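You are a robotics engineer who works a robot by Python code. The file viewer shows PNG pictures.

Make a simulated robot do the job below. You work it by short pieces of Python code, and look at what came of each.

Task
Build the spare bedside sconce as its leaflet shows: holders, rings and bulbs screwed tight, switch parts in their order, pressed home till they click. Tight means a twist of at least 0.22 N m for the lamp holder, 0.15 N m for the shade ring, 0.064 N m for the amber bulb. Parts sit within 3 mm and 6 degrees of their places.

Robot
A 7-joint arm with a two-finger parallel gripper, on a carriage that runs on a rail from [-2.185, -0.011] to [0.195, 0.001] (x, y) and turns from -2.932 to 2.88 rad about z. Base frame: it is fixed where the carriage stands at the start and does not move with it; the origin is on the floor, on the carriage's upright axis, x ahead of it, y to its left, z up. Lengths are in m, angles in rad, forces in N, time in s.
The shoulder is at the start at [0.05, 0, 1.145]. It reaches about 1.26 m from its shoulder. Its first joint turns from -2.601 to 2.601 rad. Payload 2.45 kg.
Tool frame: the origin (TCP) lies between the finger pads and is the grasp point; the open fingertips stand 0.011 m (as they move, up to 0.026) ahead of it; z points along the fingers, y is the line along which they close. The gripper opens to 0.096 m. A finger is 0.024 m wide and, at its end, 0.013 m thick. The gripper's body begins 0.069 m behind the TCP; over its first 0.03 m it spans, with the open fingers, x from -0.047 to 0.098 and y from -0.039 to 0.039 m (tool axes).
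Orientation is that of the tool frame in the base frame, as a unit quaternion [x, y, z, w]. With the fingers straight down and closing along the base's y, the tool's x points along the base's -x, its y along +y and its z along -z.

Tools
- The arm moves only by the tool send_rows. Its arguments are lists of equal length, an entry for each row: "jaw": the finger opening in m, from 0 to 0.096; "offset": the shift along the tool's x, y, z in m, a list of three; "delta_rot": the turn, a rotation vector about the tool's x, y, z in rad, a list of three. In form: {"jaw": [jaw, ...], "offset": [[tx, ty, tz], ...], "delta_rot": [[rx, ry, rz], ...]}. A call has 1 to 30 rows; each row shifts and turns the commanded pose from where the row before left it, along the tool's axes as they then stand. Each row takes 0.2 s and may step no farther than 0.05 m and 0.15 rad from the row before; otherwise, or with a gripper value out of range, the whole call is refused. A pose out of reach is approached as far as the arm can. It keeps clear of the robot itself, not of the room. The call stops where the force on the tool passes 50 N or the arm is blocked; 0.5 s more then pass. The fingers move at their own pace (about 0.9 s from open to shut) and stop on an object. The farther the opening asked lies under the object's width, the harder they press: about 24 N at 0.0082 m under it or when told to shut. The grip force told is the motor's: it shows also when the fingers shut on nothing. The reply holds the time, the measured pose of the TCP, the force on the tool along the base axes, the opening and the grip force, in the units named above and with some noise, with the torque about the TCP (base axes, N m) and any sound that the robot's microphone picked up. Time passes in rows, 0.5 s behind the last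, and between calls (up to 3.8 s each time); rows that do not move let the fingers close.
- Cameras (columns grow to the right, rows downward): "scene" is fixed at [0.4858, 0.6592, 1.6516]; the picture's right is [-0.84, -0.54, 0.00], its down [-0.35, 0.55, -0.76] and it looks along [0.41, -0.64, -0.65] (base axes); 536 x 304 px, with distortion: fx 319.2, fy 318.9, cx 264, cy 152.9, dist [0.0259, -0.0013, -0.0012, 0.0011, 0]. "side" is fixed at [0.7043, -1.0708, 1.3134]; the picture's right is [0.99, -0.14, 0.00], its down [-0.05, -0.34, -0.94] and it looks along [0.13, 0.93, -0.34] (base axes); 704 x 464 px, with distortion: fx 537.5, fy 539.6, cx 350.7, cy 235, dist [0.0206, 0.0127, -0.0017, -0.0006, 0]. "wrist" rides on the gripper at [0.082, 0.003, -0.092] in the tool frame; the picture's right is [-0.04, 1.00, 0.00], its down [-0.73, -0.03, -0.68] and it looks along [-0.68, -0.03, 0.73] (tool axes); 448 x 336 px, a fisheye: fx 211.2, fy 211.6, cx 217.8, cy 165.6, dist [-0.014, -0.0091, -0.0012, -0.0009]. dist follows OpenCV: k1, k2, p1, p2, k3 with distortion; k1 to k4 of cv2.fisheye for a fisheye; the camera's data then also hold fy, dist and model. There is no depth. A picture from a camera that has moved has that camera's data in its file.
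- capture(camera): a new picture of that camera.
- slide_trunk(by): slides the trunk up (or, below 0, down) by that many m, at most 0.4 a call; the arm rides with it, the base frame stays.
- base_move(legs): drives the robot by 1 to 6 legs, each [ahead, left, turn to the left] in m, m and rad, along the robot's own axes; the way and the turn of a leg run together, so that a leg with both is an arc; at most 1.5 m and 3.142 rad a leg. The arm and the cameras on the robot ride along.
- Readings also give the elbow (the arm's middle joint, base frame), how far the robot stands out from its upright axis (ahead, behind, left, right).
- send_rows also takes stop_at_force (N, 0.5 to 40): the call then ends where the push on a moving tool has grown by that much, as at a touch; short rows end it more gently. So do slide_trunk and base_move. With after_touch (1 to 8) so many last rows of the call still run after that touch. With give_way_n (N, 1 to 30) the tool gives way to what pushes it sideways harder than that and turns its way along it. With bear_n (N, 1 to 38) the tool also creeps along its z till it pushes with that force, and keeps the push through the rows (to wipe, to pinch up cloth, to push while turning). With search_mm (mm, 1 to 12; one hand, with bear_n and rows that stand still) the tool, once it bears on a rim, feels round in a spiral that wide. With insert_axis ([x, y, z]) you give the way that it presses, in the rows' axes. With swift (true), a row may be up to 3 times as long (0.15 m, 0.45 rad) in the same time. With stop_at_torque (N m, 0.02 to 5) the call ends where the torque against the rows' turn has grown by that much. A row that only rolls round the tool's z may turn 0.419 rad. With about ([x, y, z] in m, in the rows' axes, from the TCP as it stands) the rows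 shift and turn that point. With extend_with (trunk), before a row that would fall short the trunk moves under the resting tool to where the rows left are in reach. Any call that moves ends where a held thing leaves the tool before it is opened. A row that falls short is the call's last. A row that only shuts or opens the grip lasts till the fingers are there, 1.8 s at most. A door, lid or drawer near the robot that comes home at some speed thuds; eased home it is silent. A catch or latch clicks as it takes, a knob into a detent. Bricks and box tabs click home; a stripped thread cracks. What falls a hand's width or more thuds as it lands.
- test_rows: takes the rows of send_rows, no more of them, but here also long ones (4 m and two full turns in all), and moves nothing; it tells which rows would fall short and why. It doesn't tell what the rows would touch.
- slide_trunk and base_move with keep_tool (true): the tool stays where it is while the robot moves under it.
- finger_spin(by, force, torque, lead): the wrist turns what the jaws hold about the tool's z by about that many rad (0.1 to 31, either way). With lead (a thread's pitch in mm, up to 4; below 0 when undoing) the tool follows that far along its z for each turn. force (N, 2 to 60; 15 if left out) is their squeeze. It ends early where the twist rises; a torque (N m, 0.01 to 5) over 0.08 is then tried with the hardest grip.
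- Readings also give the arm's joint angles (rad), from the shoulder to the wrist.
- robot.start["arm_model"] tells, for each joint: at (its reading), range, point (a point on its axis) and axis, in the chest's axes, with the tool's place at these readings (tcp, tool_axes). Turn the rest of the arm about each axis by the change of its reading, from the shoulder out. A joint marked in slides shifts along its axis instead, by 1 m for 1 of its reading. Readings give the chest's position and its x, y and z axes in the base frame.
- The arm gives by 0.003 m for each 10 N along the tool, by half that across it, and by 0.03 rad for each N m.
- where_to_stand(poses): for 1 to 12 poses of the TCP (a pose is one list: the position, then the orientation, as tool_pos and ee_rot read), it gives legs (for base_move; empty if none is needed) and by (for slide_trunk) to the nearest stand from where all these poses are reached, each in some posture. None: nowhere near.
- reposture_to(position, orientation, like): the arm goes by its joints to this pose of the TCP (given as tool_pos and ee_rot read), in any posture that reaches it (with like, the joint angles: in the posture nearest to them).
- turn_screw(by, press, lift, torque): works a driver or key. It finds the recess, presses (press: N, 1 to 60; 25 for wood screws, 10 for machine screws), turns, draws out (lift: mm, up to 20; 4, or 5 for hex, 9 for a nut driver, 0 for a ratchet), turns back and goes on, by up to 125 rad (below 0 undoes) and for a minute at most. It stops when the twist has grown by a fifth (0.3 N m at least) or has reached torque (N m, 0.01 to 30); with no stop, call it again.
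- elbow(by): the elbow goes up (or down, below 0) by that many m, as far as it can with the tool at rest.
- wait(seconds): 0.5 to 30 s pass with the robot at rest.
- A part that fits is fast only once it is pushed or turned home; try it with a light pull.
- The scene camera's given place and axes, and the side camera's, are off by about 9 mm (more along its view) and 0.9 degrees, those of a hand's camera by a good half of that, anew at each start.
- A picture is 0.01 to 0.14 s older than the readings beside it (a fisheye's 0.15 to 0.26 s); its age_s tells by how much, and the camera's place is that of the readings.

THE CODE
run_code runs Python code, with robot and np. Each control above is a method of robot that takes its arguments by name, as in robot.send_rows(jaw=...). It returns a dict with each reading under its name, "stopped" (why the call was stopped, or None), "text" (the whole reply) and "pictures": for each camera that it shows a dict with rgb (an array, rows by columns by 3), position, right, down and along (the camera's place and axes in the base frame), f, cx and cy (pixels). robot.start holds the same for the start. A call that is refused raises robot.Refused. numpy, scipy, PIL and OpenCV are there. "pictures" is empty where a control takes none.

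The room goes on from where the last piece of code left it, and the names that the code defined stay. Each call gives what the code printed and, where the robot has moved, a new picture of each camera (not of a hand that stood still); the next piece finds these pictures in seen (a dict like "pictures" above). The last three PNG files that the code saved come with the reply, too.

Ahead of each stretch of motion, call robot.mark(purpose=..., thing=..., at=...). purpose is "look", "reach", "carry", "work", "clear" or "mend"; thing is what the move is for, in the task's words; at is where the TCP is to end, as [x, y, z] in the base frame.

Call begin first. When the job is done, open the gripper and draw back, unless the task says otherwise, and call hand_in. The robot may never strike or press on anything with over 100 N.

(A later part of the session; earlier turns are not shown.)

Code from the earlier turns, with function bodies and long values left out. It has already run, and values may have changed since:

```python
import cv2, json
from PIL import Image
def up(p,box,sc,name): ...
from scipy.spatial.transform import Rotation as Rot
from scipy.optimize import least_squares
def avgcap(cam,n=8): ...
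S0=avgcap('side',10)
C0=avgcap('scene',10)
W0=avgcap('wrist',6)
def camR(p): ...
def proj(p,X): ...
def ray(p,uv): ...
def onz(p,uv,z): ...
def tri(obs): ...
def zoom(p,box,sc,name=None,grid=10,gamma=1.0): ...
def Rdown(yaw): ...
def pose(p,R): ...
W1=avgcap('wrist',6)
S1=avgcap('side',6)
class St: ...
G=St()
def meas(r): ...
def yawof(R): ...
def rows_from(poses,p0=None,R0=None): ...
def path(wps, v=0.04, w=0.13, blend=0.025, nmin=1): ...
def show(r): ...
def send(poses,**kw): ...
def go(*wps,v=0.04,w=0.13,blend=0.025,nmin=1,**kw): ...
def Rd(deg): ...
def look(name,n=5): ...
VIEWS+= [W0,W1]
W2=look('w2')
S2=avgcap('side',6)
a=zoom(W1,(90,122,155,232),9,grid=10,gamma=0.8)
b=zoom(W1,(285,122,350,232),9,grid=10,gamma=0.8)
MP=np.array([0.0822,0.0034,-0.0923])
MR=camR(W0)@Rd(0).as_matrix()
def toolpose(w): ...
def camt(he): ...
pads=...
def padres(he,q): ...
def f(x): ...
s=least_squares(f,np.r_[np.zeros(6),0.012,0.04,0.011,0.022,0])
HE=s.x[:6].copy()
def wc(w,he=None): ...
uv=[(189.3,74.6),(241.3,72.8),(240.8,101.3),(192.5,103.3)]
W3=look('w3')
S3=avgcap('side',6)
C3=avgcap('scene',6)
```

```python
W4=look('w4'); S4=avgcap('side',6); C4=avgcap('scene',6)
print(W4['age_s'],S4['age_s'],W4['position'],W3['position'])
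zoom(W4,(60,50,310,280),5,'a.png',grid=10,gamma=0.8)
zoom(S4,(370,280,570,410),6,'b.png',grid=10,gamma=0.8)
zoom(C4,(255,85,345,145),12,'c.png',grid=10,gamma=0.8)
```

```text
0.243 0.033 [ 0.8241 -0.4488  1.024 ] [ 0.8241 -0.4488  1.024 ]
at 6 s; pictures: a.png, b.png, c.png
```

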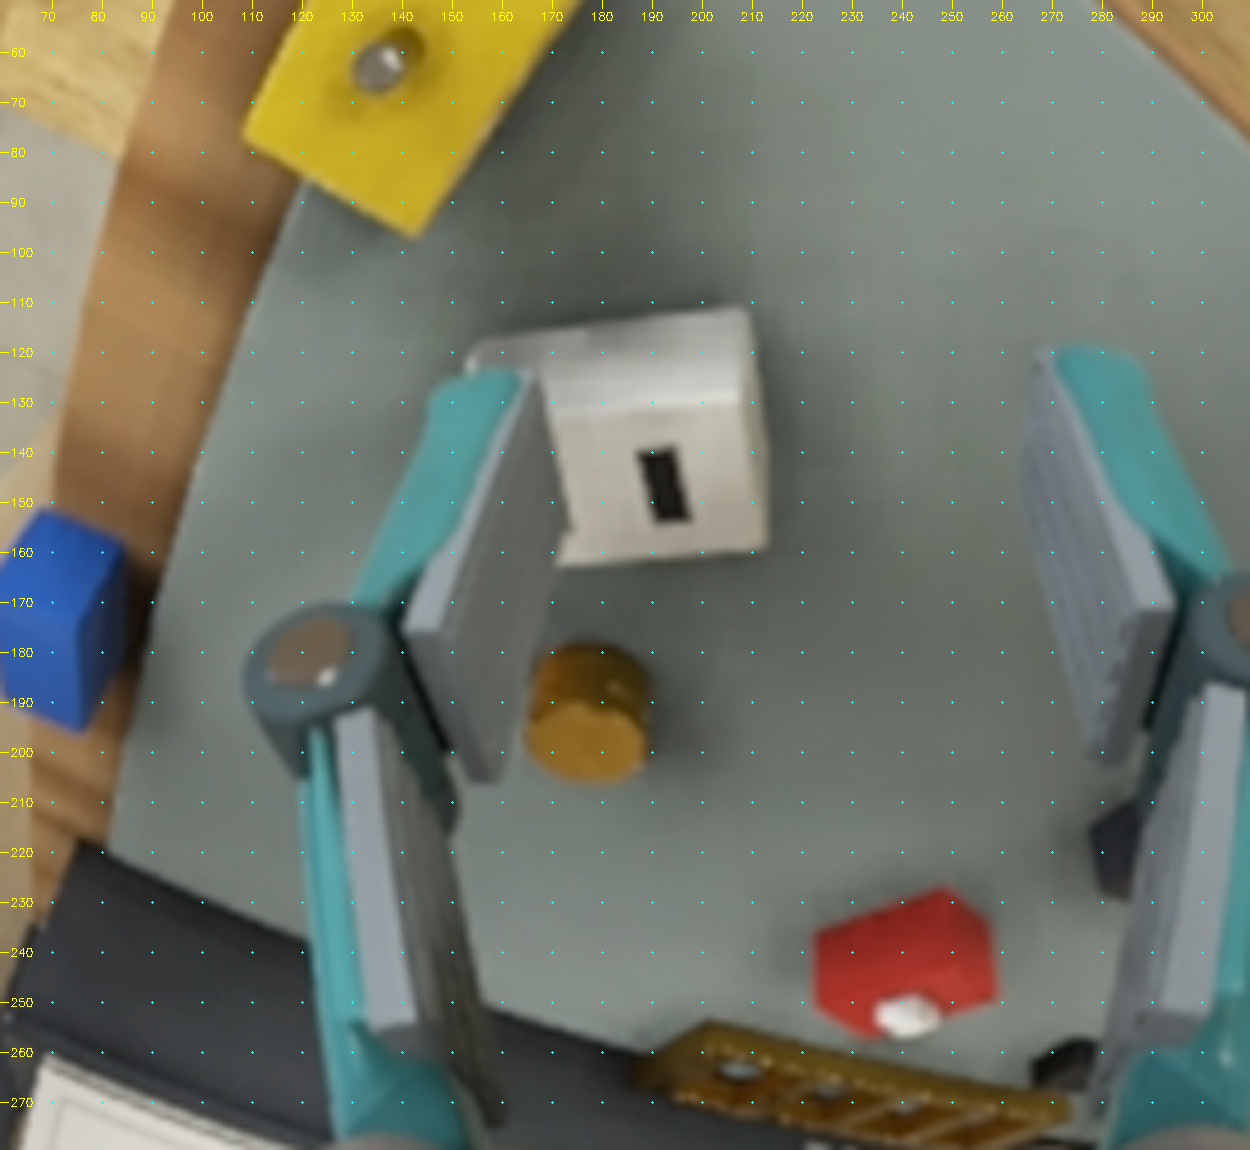

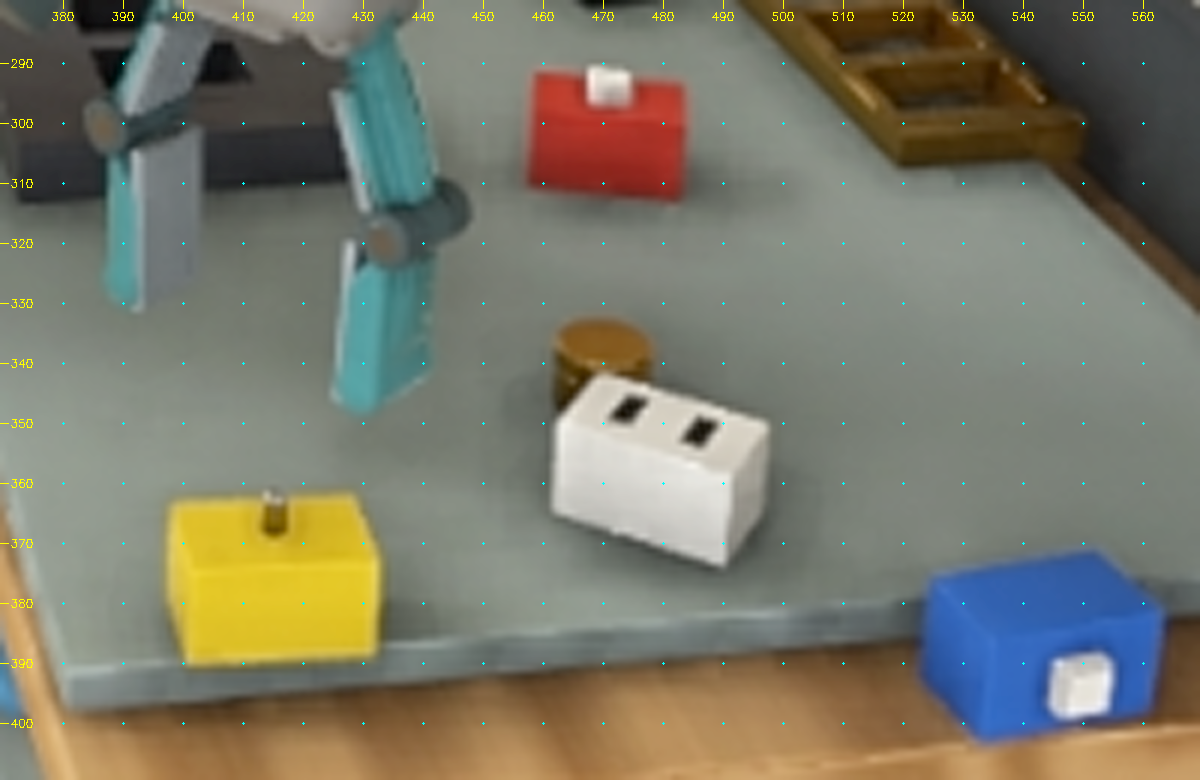

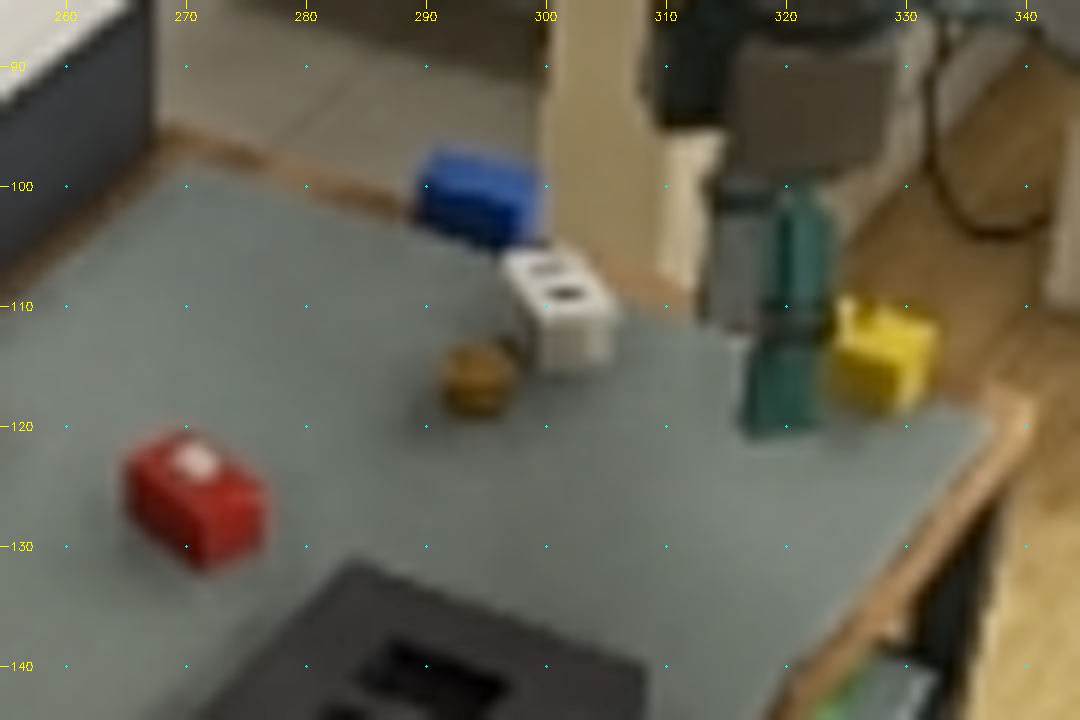

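```python
r=robot.wait(seconds=1.0); G.last=r; show(r)
W4=look('w4'); S4=avgcap('side',6); C4=avgcap('scene',6)
print(toolpose(W4)[0],yawof(toolpose(W4)[1]))
zoom(W4,(60,50,310,280),5,'a.png',grid=10,gamma=0.8)
zoom(S4,(370,280,570,410),6,'b.png',grid=10,gamma=0.8)
zoom(C4,(255,85,345,145),12,'c.png',grid=10,gamma=0.8)
```

```text
t 7.1 pos [ 0.8901 -0.4012  0.9314] yaw 37.8 z [-0.0025  0.0012 -1.    ] F [-0.4, 0.1, -0.4] T [-0.02, 0.04, 0.03] open 0.0577 grip 0.0 stop: None
   > mean force: [0.14, -0.03, 0.19]
[ 0.8908 -0.4012  0.9312] 37.83505461760683
at 7 s; pictures: scene, wrist, side, a.png, b.png, c.png
```

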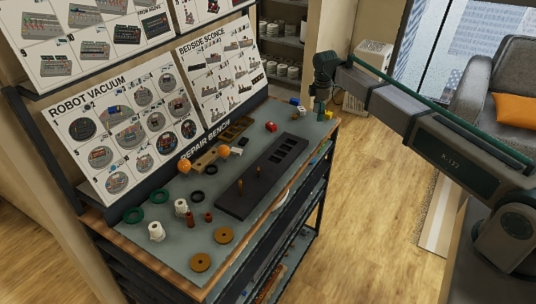

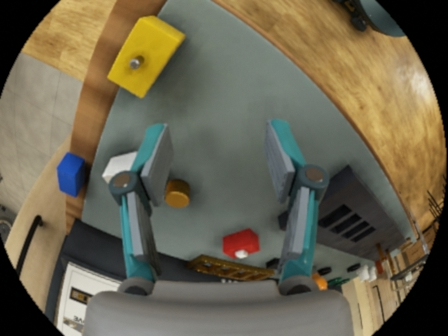

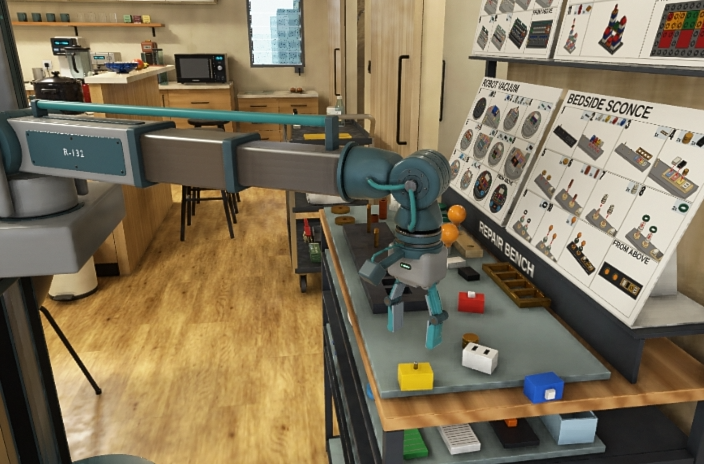

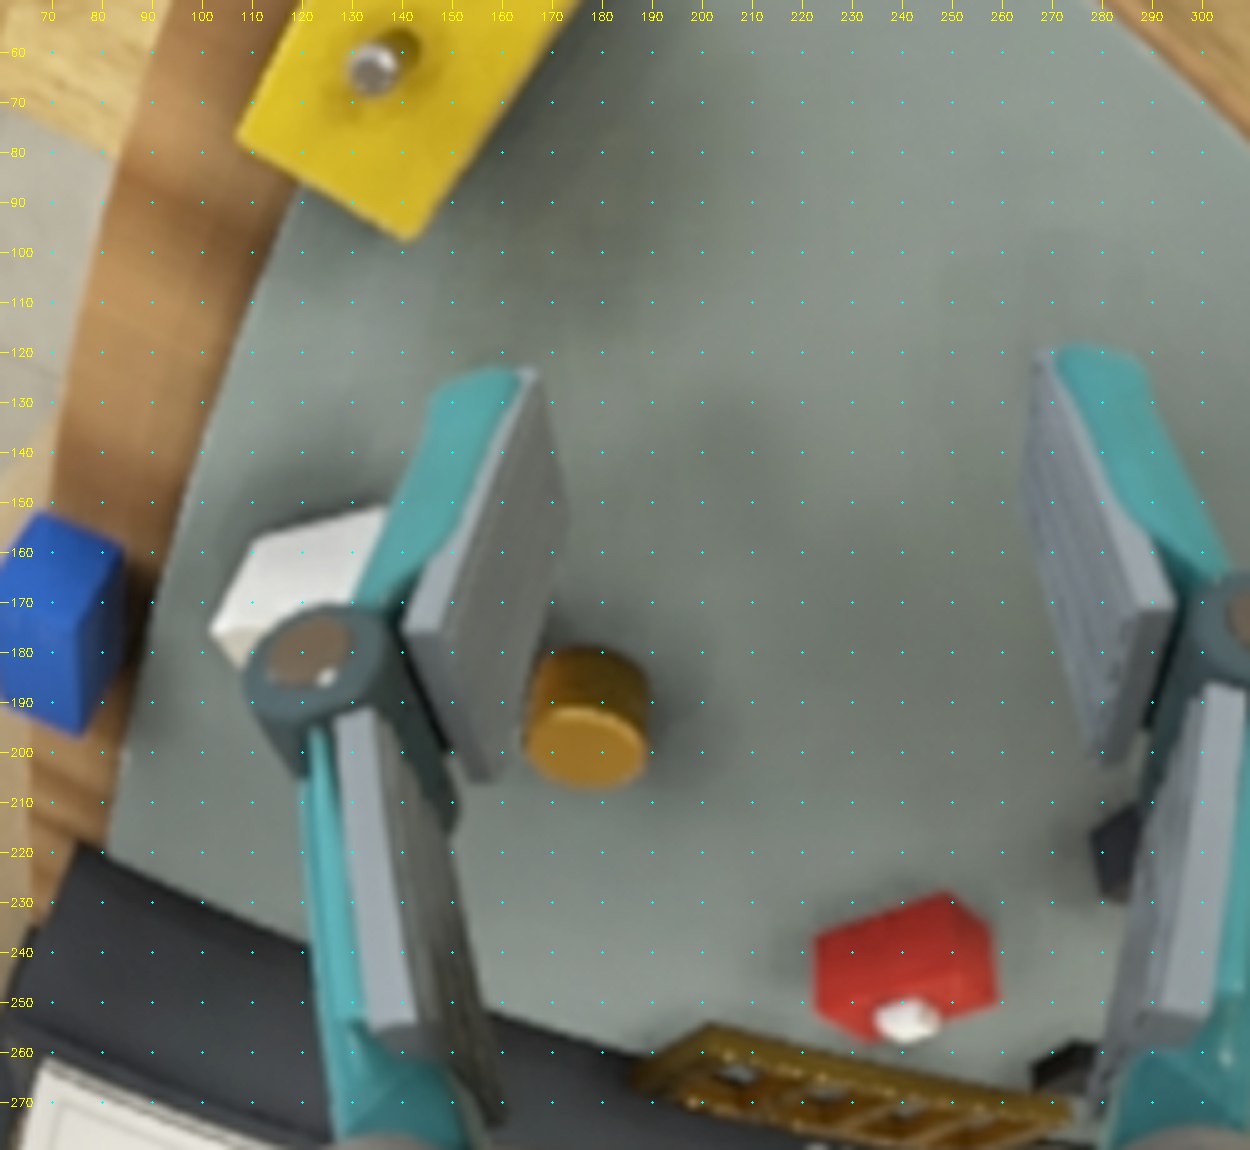

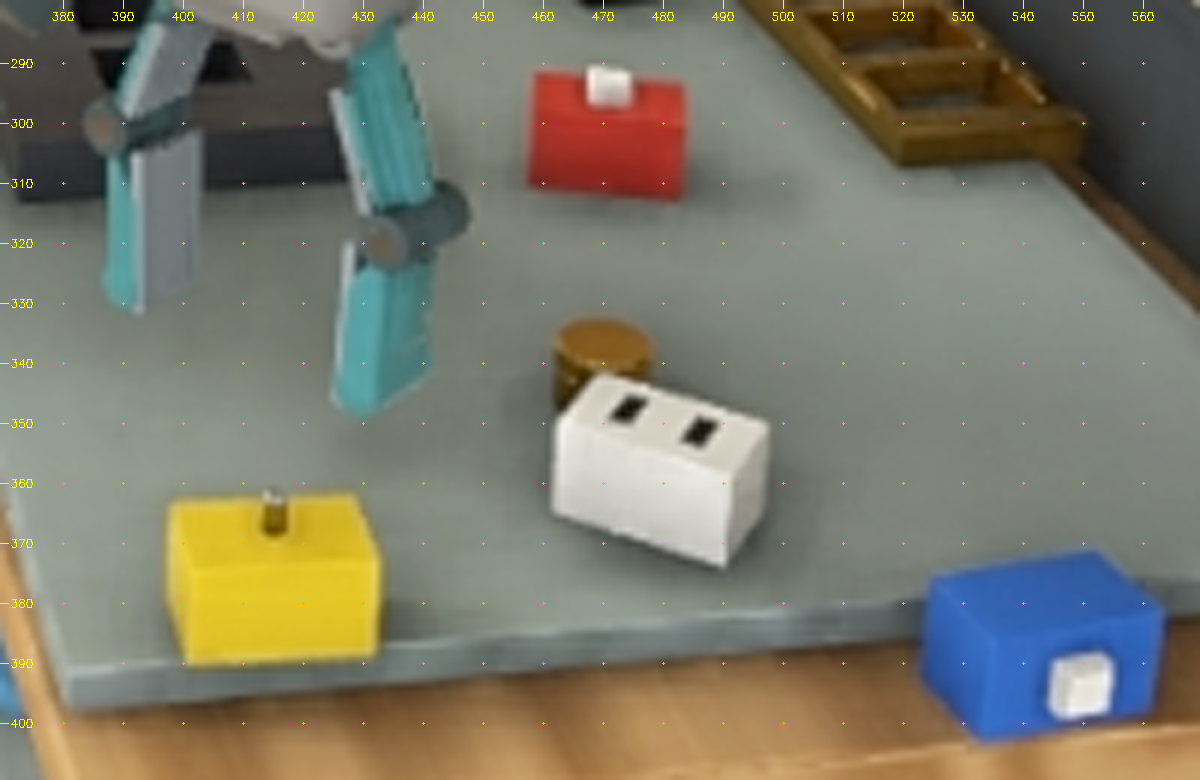

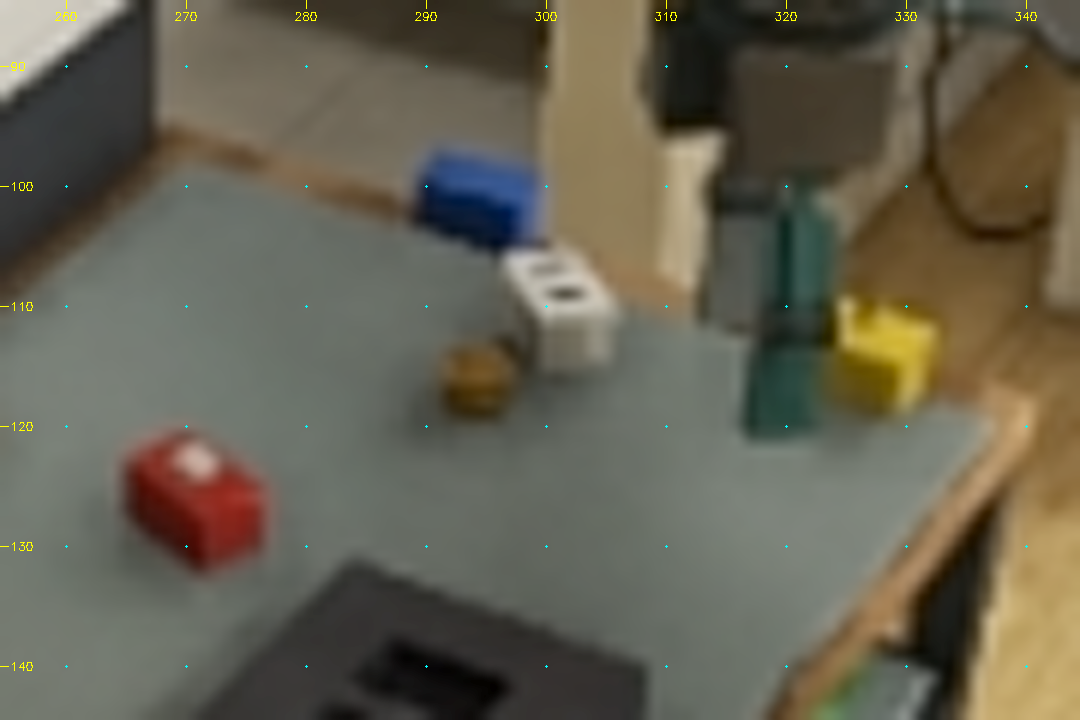

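```python
c=onz(S4,[(462,349.3),(469,342),(497.7,349.7),(490.7,357.3)],0.891); print(c,c.mean(0))
ang=np.degrees(np.arctan2(*(c[2]-c[1]+c[3]-c[0])[[1,0]])); print(ang)
print(tri([(S4,(479.9,349.6)),(C4,(301,108))]))
t=c.mean(0)+[-0.001,-0.001,0]; t[2]=0.932
robot.mark(purpose='reach',thing='white socket module',at=list(t))
r=go((t,Rd(ang+90),0.058),v=0.03)
W5=look('w5'); S5=avgcap('side',6); C5=avgcap('scene',6)
print(toolpose(W5)[0],yawof(toolpose(W5)[1]))
zoom(W5,(140,70,300,215),8,'a.png',grid=10,gamma=0.8)
zoom(S5,(430,280,530,390),9,'b.png',grid=10,gamma=0.8)
zoom(W5,(0,0,448,336),3,'c.png',grid=20,gamma=0.8)
```

```text
[[ 0.9588 -0.4256  0.891 ]
 [ 0.9757 -0.408   0.891 ]
 [ 1.0094 -0.4338  0.891 ]
 [ 0.9919 -0.4512  0.891 ]] [ 0.9839 -0.4296  0.891 ]
-37.51165054459127
(array([ 0.9845, -0.43  ,  0.8912]), [array([ 0.3, -0.2]), array([0.1, 0.1])])
t 8.8 pos [ 0.9809 -0.4313  0.9318] yaw 52.3 z [ 0.0045 -0.     -1.    ] F [-0.5, -0.5, -1.0] T [0.01, -0.01, -0.04] open 0.0577 grip 0.1 stop: None
   > joints allow a turn about the tool's z of: [4.363, -1.571]
[ 0.9794 -0.4304  0.9319] 52.280586872389364
at 9 s; pictures: scene, wrist, side, a.png, b.png, c.png
```

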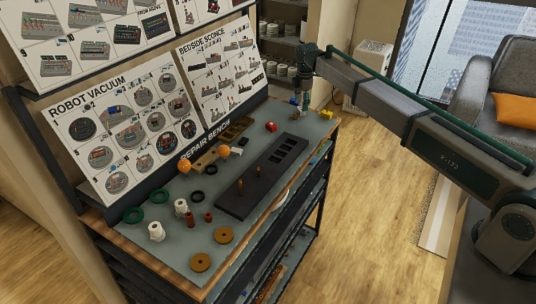

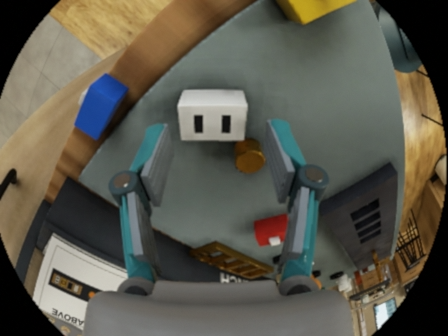

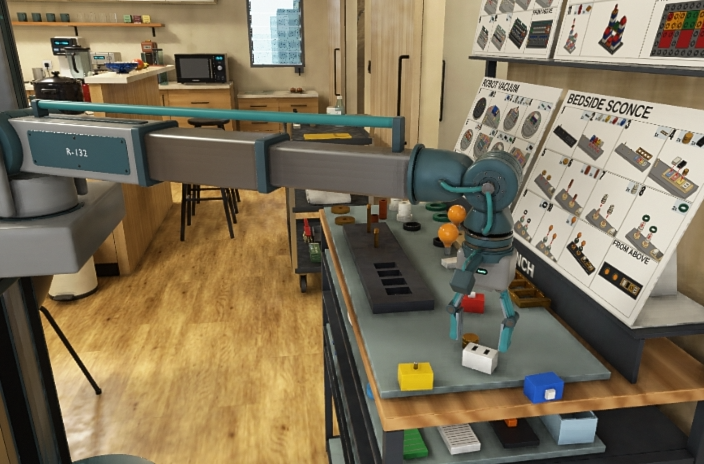

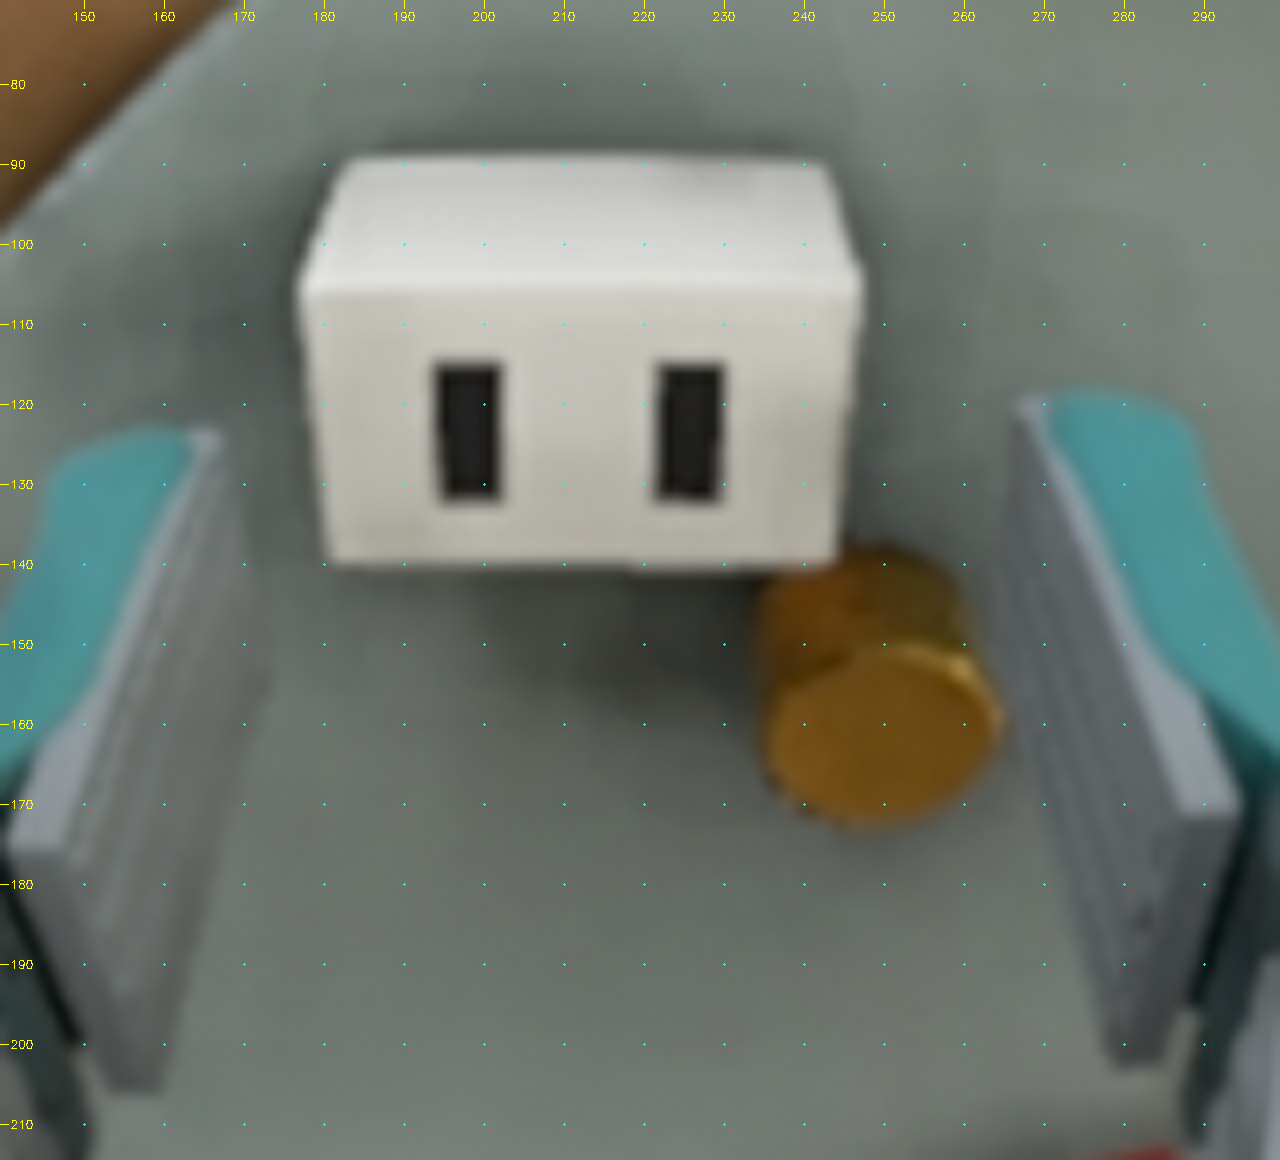

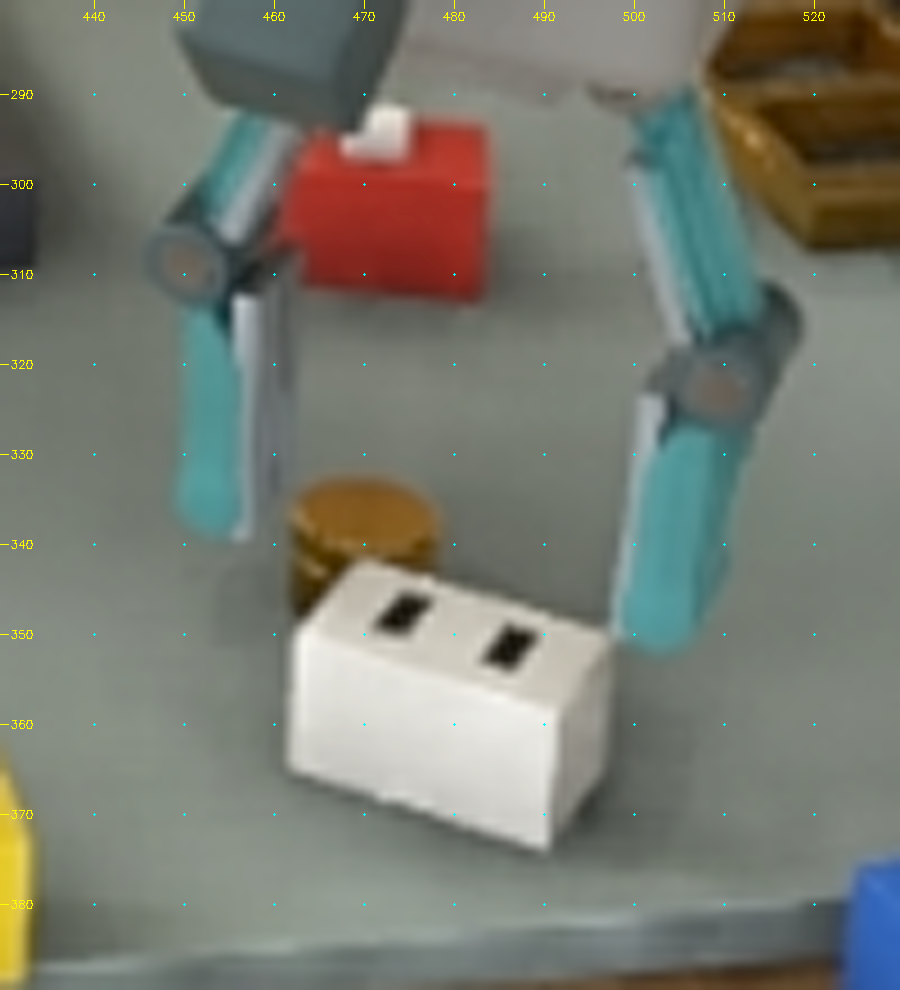

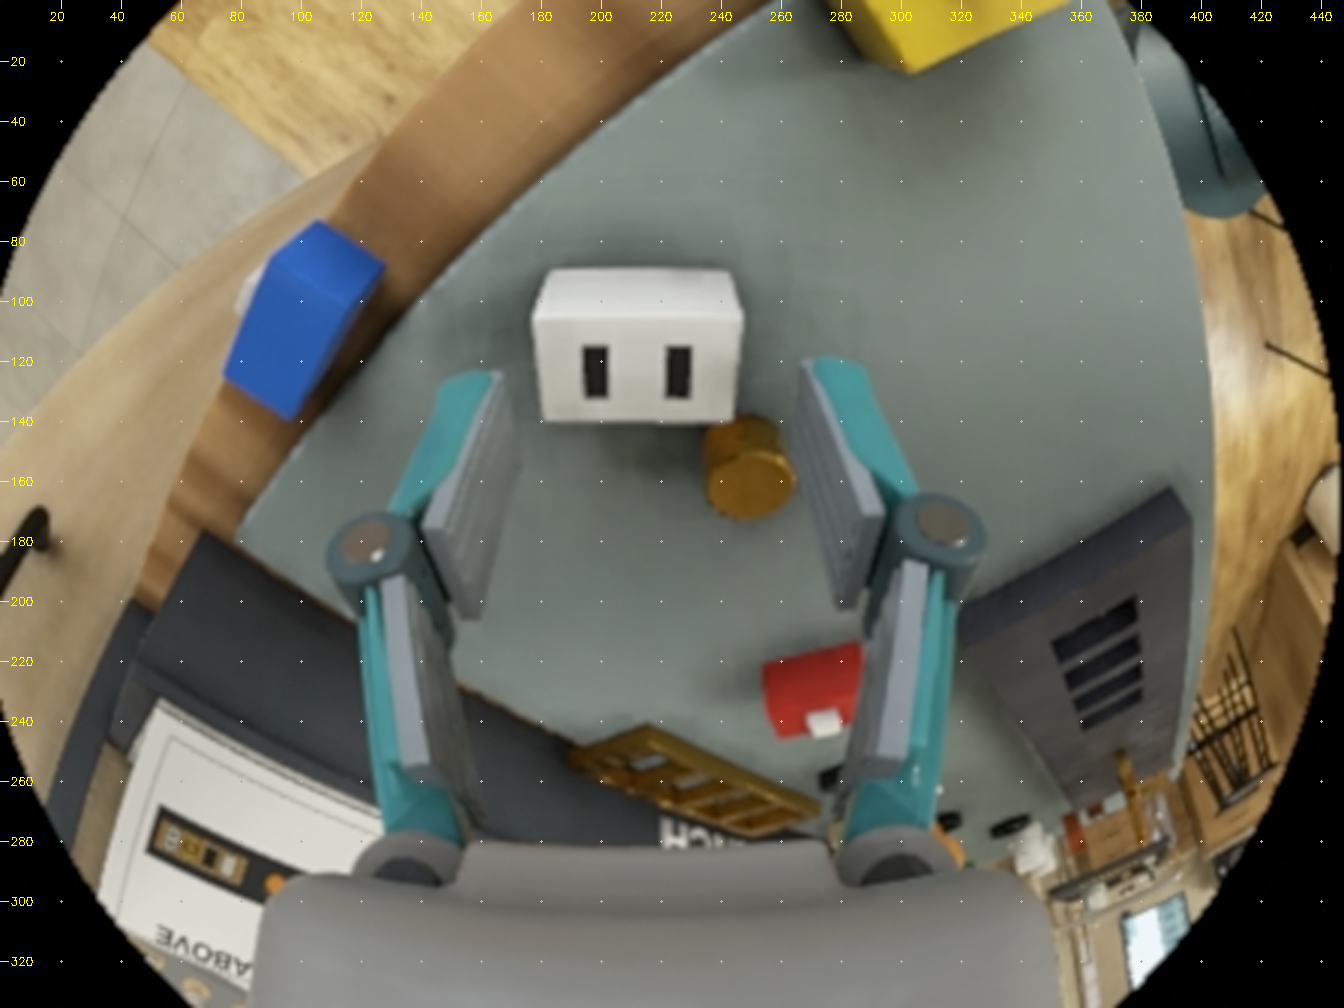

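```python
import time
from scipy.ndimage import map_coordinates, gaussian_filter
def tipz(o):
    return float(np.interp(o,[0,0.02,0.03,0.045,0.058,0.07,0.085,0.096],[0.0245,0.026,0.026,0.025,0.0228,0.020,0.0153,0.011]))
def handmask(w):
    o=w['opening']; c=camt(HE); t=tipz(o); m=np.zeros((336,448),np.uint8)
    def hull(P): cv2.fillConvexPoly(m,cv2.convexHull(np.round(proj(c,P)).astype(np.int32)),1)
    for s in (-1,1):
        hull([[x,s*(o/2+y),z] for x in (-.012,.012) for y in (0.001,.015) for z in (t,t-.045)])
        kn=[[x,s*(o/2+.013+.009*np.cos(a)),t-.05+.009*np.sin(a)] for x in (-.015,.015) for a in np.linspace(0,6.28,9)]
        hull(kn); hull(kn+[[x,s*y,-.078] for x in (-.015,.015) for y in (.018,.036)])
    m[276:]=1
    yy,xx=np.mgrid[:336,:448]; m[np.hypot(xx-224,yy-168)>215]=1
    return cv2.dilate(m,np.ones((5,5),np.uint8))
def seg(a,b,step=0.003,trim=0.002):
    a=np.array(a,float);b=np.array(b,float); return (a,b)
def box_edges(c,R,h,campos,which='all'):
    # returns list of edge ids visible
    out=[]; d=R.T@(campos-c)
    for ax in range(3):
        i,j=[(1,2),(0,2),(0,1)][ax]
        for si in (-1,1):
            for sj in (-1,1):
                vi=si*d[i]>h[i]; vj=sj*d[j]>h[j]
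                if not(vi or vj): continue
                if which=='top' and not(ax<2 and sj==1): continue
                if which=='nobottom' and (ax<2 and sj==-1): continue
                if which=='sil' and vi and vj: continue
                out.append((ax,i,si,j,sj))
    return out
def Box(fn,which='all',step=0.003,trim=0.0025,maxn=14):
    # fn(P)->(centre,Rmatrix,halfsizes)
    def make(P0,cam0):
        c,R,h=fn(P0); U=[];T=[]
        ed=[(ax,i,si,2,1) for ax,i in ((0,1),(1,0)) for si in (-1,1)] if which=='rect' else box_edges(c,R,h,cam0['position'],which)
        for ax,i,si,j,sj in ed:
            n=int(min(maxn,max(2,2*h[ax]/step))); e=max(0.2,1-trim/h[ax])
            for t in np.linspace(-e,e,n):
                u=np.zeros(3);u[ax]=t;u[i]=si;u[j]=sj;U.append(u);T.append(np.eye(3)[ax])
        U=np.array(U);T=np.array(T)
        def ev(P,cam):
            c,R,h=fn(P); return c+(U*h)@R.T,T@R.T
        return ev
    return make
def Circ(fn,part='all',n=28,half=80):
    # fn(P)->(centre,radius[,Rmatrix]); part: all / near / far
    def make(P0,cam0):
        o=fn(P0); R=o[2] if len(o)>2 else np.eye(3); d=R.T@(cam0['position']-o[0]); a0=np.arctan2(d[1],d[0])
        A=np.linspace(0,2*np.pi,n,endpoint=False) if part=='all' else a0+(np.pi if part=='far' else 0)+np.radians(np.linspace(-half,half,n//2))
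        def ev(P,cam):
            o=fn(P); R=o[2] if len(o)>2 else np.eye(3)
            return np.array(o[0])+o[1]*np.stack([np.cos(A),np.sin(A),0*A],1)@R.T,np.stack([-np.sin(A),np.cos(A),0*A],1)@R.T
        return ev
    return make
def Side(fn,n=7):
    # fn(P)->(p_bottom,p_top,radius): the two outline lines of a cylinder
    def make(P0,cam0):
        def ev(P,cam):
            a,b,rad=fn(P); a=np.array(a,float);b=np.array(b,float); u=(b-a)/np.linalg.norm(b-a); d=cam['position']-a; d=d-u*(d@u); D=np.linalg.norm(d); d/=D; e=np.cross(u,d)
            ca=rad/D; sa=np.sqrt(1-ca*ca); t=np.linspace(0.1,0.9,n)[:,None]
            X=np.vstack([a+t*(b-a)+rad*(ca*d+s*sa*e) for s in (-1,1)]); return X,np.tile(u,(2*n,1))
        return ev
    return make
def Ball(fn,n=32):
    def make(P0,cam0):
        A=np.linspace(0,2*np.pi,n,endpoint=False)
        def ev(P,cam):
            c,rad=fn(P); c=np.array(c,float); d=cam['position']-c; D=np.linalg.norm(d); d/=D; e=np.cross(d,[0,0,1.]); e/=np.linalg.norm(e); g=np.cross(d,e)
            ca=rad/D; sa=np.sqrt(1-ca*ca); return c+rad*(ca*d+sa*(np.outer(np.cos(A),e)+np.outer(np.sin(A),g))), -np.outer(np.sin(A),e)+np.outer(np.cos(A),g)
        return ev
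    return make
def Line(fn,n=20):
    def make(P0,cam0):
        t=np.linspace(0,1,n)[:,None]
        def ev(P,cam):
            a,b=fn(P); a=np.array(a,float);b=np.array(b,float); return a+t*(b-a),np.tile((b-a)/np.linalg.norm(b-a),(n,1))
        return ev
    return make
def match(view,cam,X,T,rng,thr=2.5):
    uv=proj(cam,X); t=proj(cam,X+T*2e-4)-uv; t/=np.linalg.norm(t,axis=1)[:,None]+1e-12; nrm=np.stack([-t[:,1],t[:,0]],1)
    if 'sq' not in view: view['sq']=np.sqrt(view['f32']/255.)*255*0.6+view['f32']*0.4
    if 'mask' not in view: view['mask']=handmask(view) if view['model']=='fisheye' else np.zeros(view['rgb'].shape[:2],np.uint8)
    s=np.arange(-rng-0.75,rng+0.76,0.25); pr=0
    for k in (-0.7,0,0.7):
        q=uv[:,None]+nrm[:,None]*s[None,:,None]+k*t[:,None]
        pr=pr+np.stack([map_coordinates(view['sq'][...,c],[q[...,1],q[...,0]],order=1,mode='nearest') for c in range(3)],-1)/3
    g=np.linalg.norm(pr[:,6:]-pr[:,:-6],axis=2)/1.5; ss=s[3:-3]
    ism=np.zeros_like(g,bool); ism[:,1:-1]=(g[:,1:-1]>=g[:,:-2])&(g[:,1:-1]>=g[:,2:])
    sc=np.where(ism,g*np.exp(-0.5*(ss/(0.8*rng))**2),0); i=np.clip(sc.argmax(1),1,len(ss)-2); ar=np.arange(len(i))
    a,b,c=g[ar,i-1],g[ar,i],g[ar,i+1]; off=ss[i]+0.25*np.clip(0.5*(a-c)/np.minimum(a-2*b+c,-1e-9),-1,1)
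    m=uv+nrm*off[:,None]; Hh,Ww=view['mask'].shape
    ok=(sc[ar,i]>0)&(b>thr)&(uv[:,0]>3)&(uv[:,0]<Ww-4)&(uv[:,1]>3)&(uv[:,1]<Hh-4)
    ok&=view['mask'][np.clip(uv[:,1].round().astype(int),0,Hh-1),np.clip(uv[:,0].round().astype(int),0,Ww-1)]==0
    return m,nrm,ok*np.minimum(1,b/12.)
def fit(par,terms,extra=None,rngs=(3,2,1.5,1.2),verbose=True,fixed={}):
    # par: name->(value,sigma); terms: (view,camfn(P),[shapes])
    names=list(par); x0=np.concatenate([np.atleast_1d(np.array(par[k][0],float)) for k in names]); sg=np.concatenate([np.broadcast_to(np.array(par[k][1],float),np.atleast_1d(par[k][0]).shape) for k in names])
    sz=[np.size(par[k][0]) for k in names]; st=np.r_[0,np.cumsum(sz)]
    def un(x):
        d=dict(fixed); d.update({k:(x[st[i]:st[i+1]] if np.ndim(par[k][0]) else x[st[i]]) for i,k in enumerate(names)}); return d
    z=np.zeros(len(x0))
    for rng in rngs:
        P=un(x0+z*sg); obs=[]
        for view,cf,shapes in terms:
            cam=cf(P); evs=[s(P,cam) for s in shapes]; XT=[e(P,cam) for e in evs]
            m,n,w=match(view,cam,np.vstack([a for a,b in XT]),np.vstack([b for a,b in XT]),rng); obs.append((view,cf,evs,m,n,w))
        def edge(P):
            out=[]
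            for view,cf,evs,m,n,w in obs:
                cam=cf(P); X=np.vstack([e(P,cam)[0] for e in evs]); out.append(((proj(cam,X)-m)*n).sum(1))
            return out
        def res(z):
            P=un(x0+z*sg); e=np.concatenate(edge(P)); w=np.concatenate([o[5] for o in obs]); k=0.35*rng/1.2
            e=np.sign(e)*k*np.sqrt(np.log1p((e/k)**2))*w/0.5
            return np.r_[e,z,extra(P) if extra else []]
        s=least_squares(res,z,method='trf',max_nfev=12,diff_step=None,x_scale=1.0); z=s.x
    P=un(x0+z*sg); sd=un(np.sqrt(np.diag(np.linalg.inv(s.jac.T@s.jac)))*sg); E=edge(P)
    if verbose:
        for k in names: print(k,np.round(P[k],4),'+-',np.round(sd[k],4))
        print('med|e|',[ (round(float(np.median(np.abs(e[o[5]>0]))),2) if (o[5]>0).any() else None,int((o[5]>0).sum())) for e,o in zip(E,obs)])
    G.obs=obs; G.P=P; return P
def overlay(i,box=None,sc=5,name='a.png',gamma=0.8,pad=14):
    view,cf,evs,m,n,w=G.obs[i]; cam=cf(G.P); uv=proj(cam,np.vstack([e(G.P,cam)[0] for e in evs])); Hh,Ww=view['rgb'].shape[:2]
    if box is None: box=(int(max(0,uv[:,0].min()-pad)),int(max(0,uv[:,1].min()-pad)),int(min(Ww,uv[:,0].max()+pad)),int(min(Hh,uv[:,1].max()+pad))); sc=max(1,min(sc,int(800/max(box[2]-box[0],box[3]-box[1]))))
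    c=zoom(view,box,sc,grid=20,gamma=gamma)
    for (u,v),ww in zip(uv,w): cv2.circle(c,(int((u-box[0]+.5)*sc),int((v-box[1]+.5)*sc)),1,(255,0,255) if ww>0 else (0,90,255),-1)
    if name: Image.fromarray(c).save(name)
    return c
def Rz(d): return Rot.from_euler('z',d,degrees=True).as_matrix()
def adj(cam,d):
    M=camR(cam)@Rot.from_rotvec(d[3:]).as_matrix().T; q=dict(cam); q.update(position=cam['position']+d[:3],right=M[0],down=M[1],along=M[2]); return q
# speed: cache-free light camR for our own cams
_camR=camR
def camR(p): return np.array([p['right'],p['down'],p['along']],float)
for v in [S0,C0,S1,S2,S3,S4,S5,C3,C4,C5]+VIEWS:
    M=_camR(v); v['right'],v['down'],v['along']=M
_avg=avgcap
def avgcap(cam,n=6):
    v=_avg(cam,n); M=_camR(v); v['right'],v['down'],v['along']=M; return v
def upbox(k,dims='mod',z='zm'): return lambda P:(np.array([P[k][0],P[k][1],P[z]+P[dims][2]/2]),Rz(P[k][2]),P[dims]/2)
def platebox(P): return (np.array([P['pl'][0],P['pl'][1],(P['zp']+P['zm'])/2]),Rz(P['pl'][2]),np.array([P['pld'][0]/2,P['pld'][1]/2,(P['zp']-P['zm'])/2]))
def pocket(i): return lambda P:(np.array([P['pl'][0],P['pl'][1],P['zp']-0.001])+Rz(P['pl'][2])@np.array([0,P['pk'][0]+i*P['pk'][1],0]),Rz(P['pl'][2]),np.array([P['pk'][2]/2,P['pk'][3]/2,0.001]))
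def bluebox(P): return (np.array([P['blue'][0],P['blue'][1],P['zb']+P['mod'][1]/2]),Rz(P['blue'][2]),P['mod'][[0,2,1]]/2)
knob=[Circ(lambda P:([P['knob'][0],P['knob'][1],P['zm']+P['knob'][3]],P['knob'][2])),Circ(lambda P:([P['knob'][0],P['knob'][1],P['zm']],P['knob'][2]),'near')]
plate=[Box(platebox,step=0.01,trim=0.005,maxn=20)]+[Box(pocket(i),'rect',step=0.006) for i in range(4)]
def matpt(P,u,v): return np.array([P['mat'][0],P['mat'][1],P['zm']])+Rz(P['mat'][2])@np.array([u,v,0])
matl=[Line(lambda P:(matpt(P,0.09,0),matpt(P,0.32,0))),Line(lambda P:(matpt(P,0,0.03),matpt(P,0,0.75)),30)]
par=dict(he=(HE,[.003]*3+[.005]*3),ds=(np.zeros(6),[.006]*3+[.01]*3),dc=(np.zeros(6),[.006]*3+[.01]*3),zm=(0.863,.005),zp=(0.881,.005),zb=(0.855,.005),
 mod=([.0445,.028,.027],.002),w1=([.8905,-.4015,-52.3],[.004,.004,3]),w2=([.984,-.43,-37.5],[.004,.004,3]),yel=([.8785,-.463,-3],[.004,.004,3]),red=([1.033,-.262,-18],[.004,.004,3]),blue=([1.049,-.498,5],[.004,.004,3]),
 knob=([.989,-.3775,.0115,.017],[.004,.004,.002,.003]),pl=([.9155,-.032,0],[.004,.006,1]),pld=([.109,.44],[.003,.006]),pk=([-.1735,.039,.045,.029],[.005,.002,.002,.002]),mat=([.8306,-.4705,0],[.004,.004,1]),
 pad=([0.0116,0.0448,0.011,0.0232,0.001],[.001,.003,.0007,.003,.0015]))
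for k in ('d1','d2','d4','d5'): par[k]=(np.zeros(6),[.0008]*3+[.0015]*3)
def wf(w,k): return lambda P: adj(wc(w,P['he']),P[k])
com=[Box(upbox('yel'),'sil'),Box(upbox('red'),'sil'),Box(bluebox,'sil')]+knob+plate+matl
terms=[(S0,lambda P:adj(S0,P['ds']),com+[Box(upbox('w1'))]),(S4,lambda P:adj(S0,P['ds']),[Box(upbox('w2'))]),(C0,lambda P:adj(C0,P['dc']),com+[Box(upbox('w1'),'sil')]),
 (W2,wf(W2,'d2'),com+[Box(upbox('w1'))]),(W4,wf(W4,'d4'),com),(W5,wf(W5,'d5'),com+[Box(upbox('w2'))]),(W1,wf(W1,'d1'),com)]
sidetips=[(S4,W4,'d4',[((1,1),(393.4,331.5)),((1,-1),(402.2,325.5)),((-1,1),(425,346))]),(S5,W5,'d5',[((1,1),(457.3,339.6)),((-1,1),(497.8,350))])]
def extra(P):
    out=list(padres(P['he'],P['pad'])*0.6)
    for S,w,k,l in sidetips:
        p,R=toolpose(w)
        for (sy,sx),uv in l: out+=list((proj(adj(S0,P['ds']),p+P[k][:3]+R.apply([sx*P['pad'][0],sy*(0.029+P['pad'][4]),P['pad'][3]]))[0]-uv)/0.6)
    return np.array(out)
t0=time.time(); B=fit(par,terms,extra,rngs=(4,2.5,1.5,1.2)); print(time.time()-t0); print(np.round(extra(B)[-10:],1))
overlay(5,(60,0,420,290),3,'a.png'); overlay(3,(60,0,420,290),3,'b.png')
```

```text
he [-0.008  -0.0004  0.01    0.0032 -0.0012 -0.0048] +- [0.0004 0.0002 0.0008 0.0012 0.0016 0.0015]
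ds [-0.0029 -0.0102  0.0031  0.0071  0.0001  0.0014] +- [0.0016 0.0016 0.0015 0.0008 0.0013 0.002 ]
dc [ 0.0016 -0.0039 -0.0078 -0.0073  0.0004 -0.0008] +- [0.0032 0.003  0.0034 0.002  0.0028 0.0022]
zm 0.8705 +- 0.0009
zp 0.8898 +- 0.0009
zb 0.8584 +- 0.0009
mod [0.0436 0.0268 0.0255] +- [0.0001 0.0001 0.0001]
w1 [  0.8893  -0.4027 -53.1917] +- [0.0005 0.0005 0.4299]
w2 [  0.9823  -0.4335 -40.9602] +- [0.0006 0.0005 0.3415]
yel [ 0.8772 -0.4649 -3.29  ] +- [0.0005 0.0005 0.2338]
red [  1.0311  -0.261  -20.2259] +- [0.0007 0.0007 0.5893]
blue [ 1.0488 -0.4984  6.7116] +- [0.0007 0.0006 0.2696]
knob [ 0.9864 -0.3825  0.0122  0.0163] +- [0.0006 0.0005 0.0001 0.0002]
pl [ 0.9114 -0.0343 -0.168 ] +- [0.0009 0.0011 0.1175]
pld [0.11   0.4407] +- [0.0003 0.0012]
pk [-0.1811  0.0401  0.0445  0.0399] +- [0.0006 0.0002 0.0002 0.0003]
mat [ 0.8272 -0.4761  0.0515] +- [0.0005 0.0005 0.1161]
pad [0.0115 0.0433 0.0111 0.0232 0.0008] +- [0.0002 0.0003 0.0006 0.0007 0.0002]
d1 [-0.0002  0.0006  0.0002  0.0002 -0.0003  0.0011] +- [0.0006 0.0006 0.0006 0.001  0.0012 0.001 ]
d2 [-0.     -0.     -0.0005 -0.0002 -0.0006  0.0019] +- [0.0004 0.0004 0.0005 0.0009 0.0012 0.0008]
d4 [-0.0004 -0.      0.0003 -0.0013 -0.0008  0.0008] +- [0.0004 0.0004 0.0005 0.0009 0.0011 0.0008]
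d5 [ 0.0013  0.0004 -0.0004  0.0022  0.0014 -0.0035] +- [0.0005 0.0005 0.0005 0.0009 0.0012 0.0008]
med|e| [(0.14, 528), (0.11, 88), (0.14, 504), (0.19, 426), (0.18, 389), (0.16, 418), (0.15, 327)]
41.61144709587097
[-0.9 -0.3  0.5  0.6 -0.1  0.1 -1.  -0.  -0.6  0.6]
at 9 s; pictures: a.png, b.png
```

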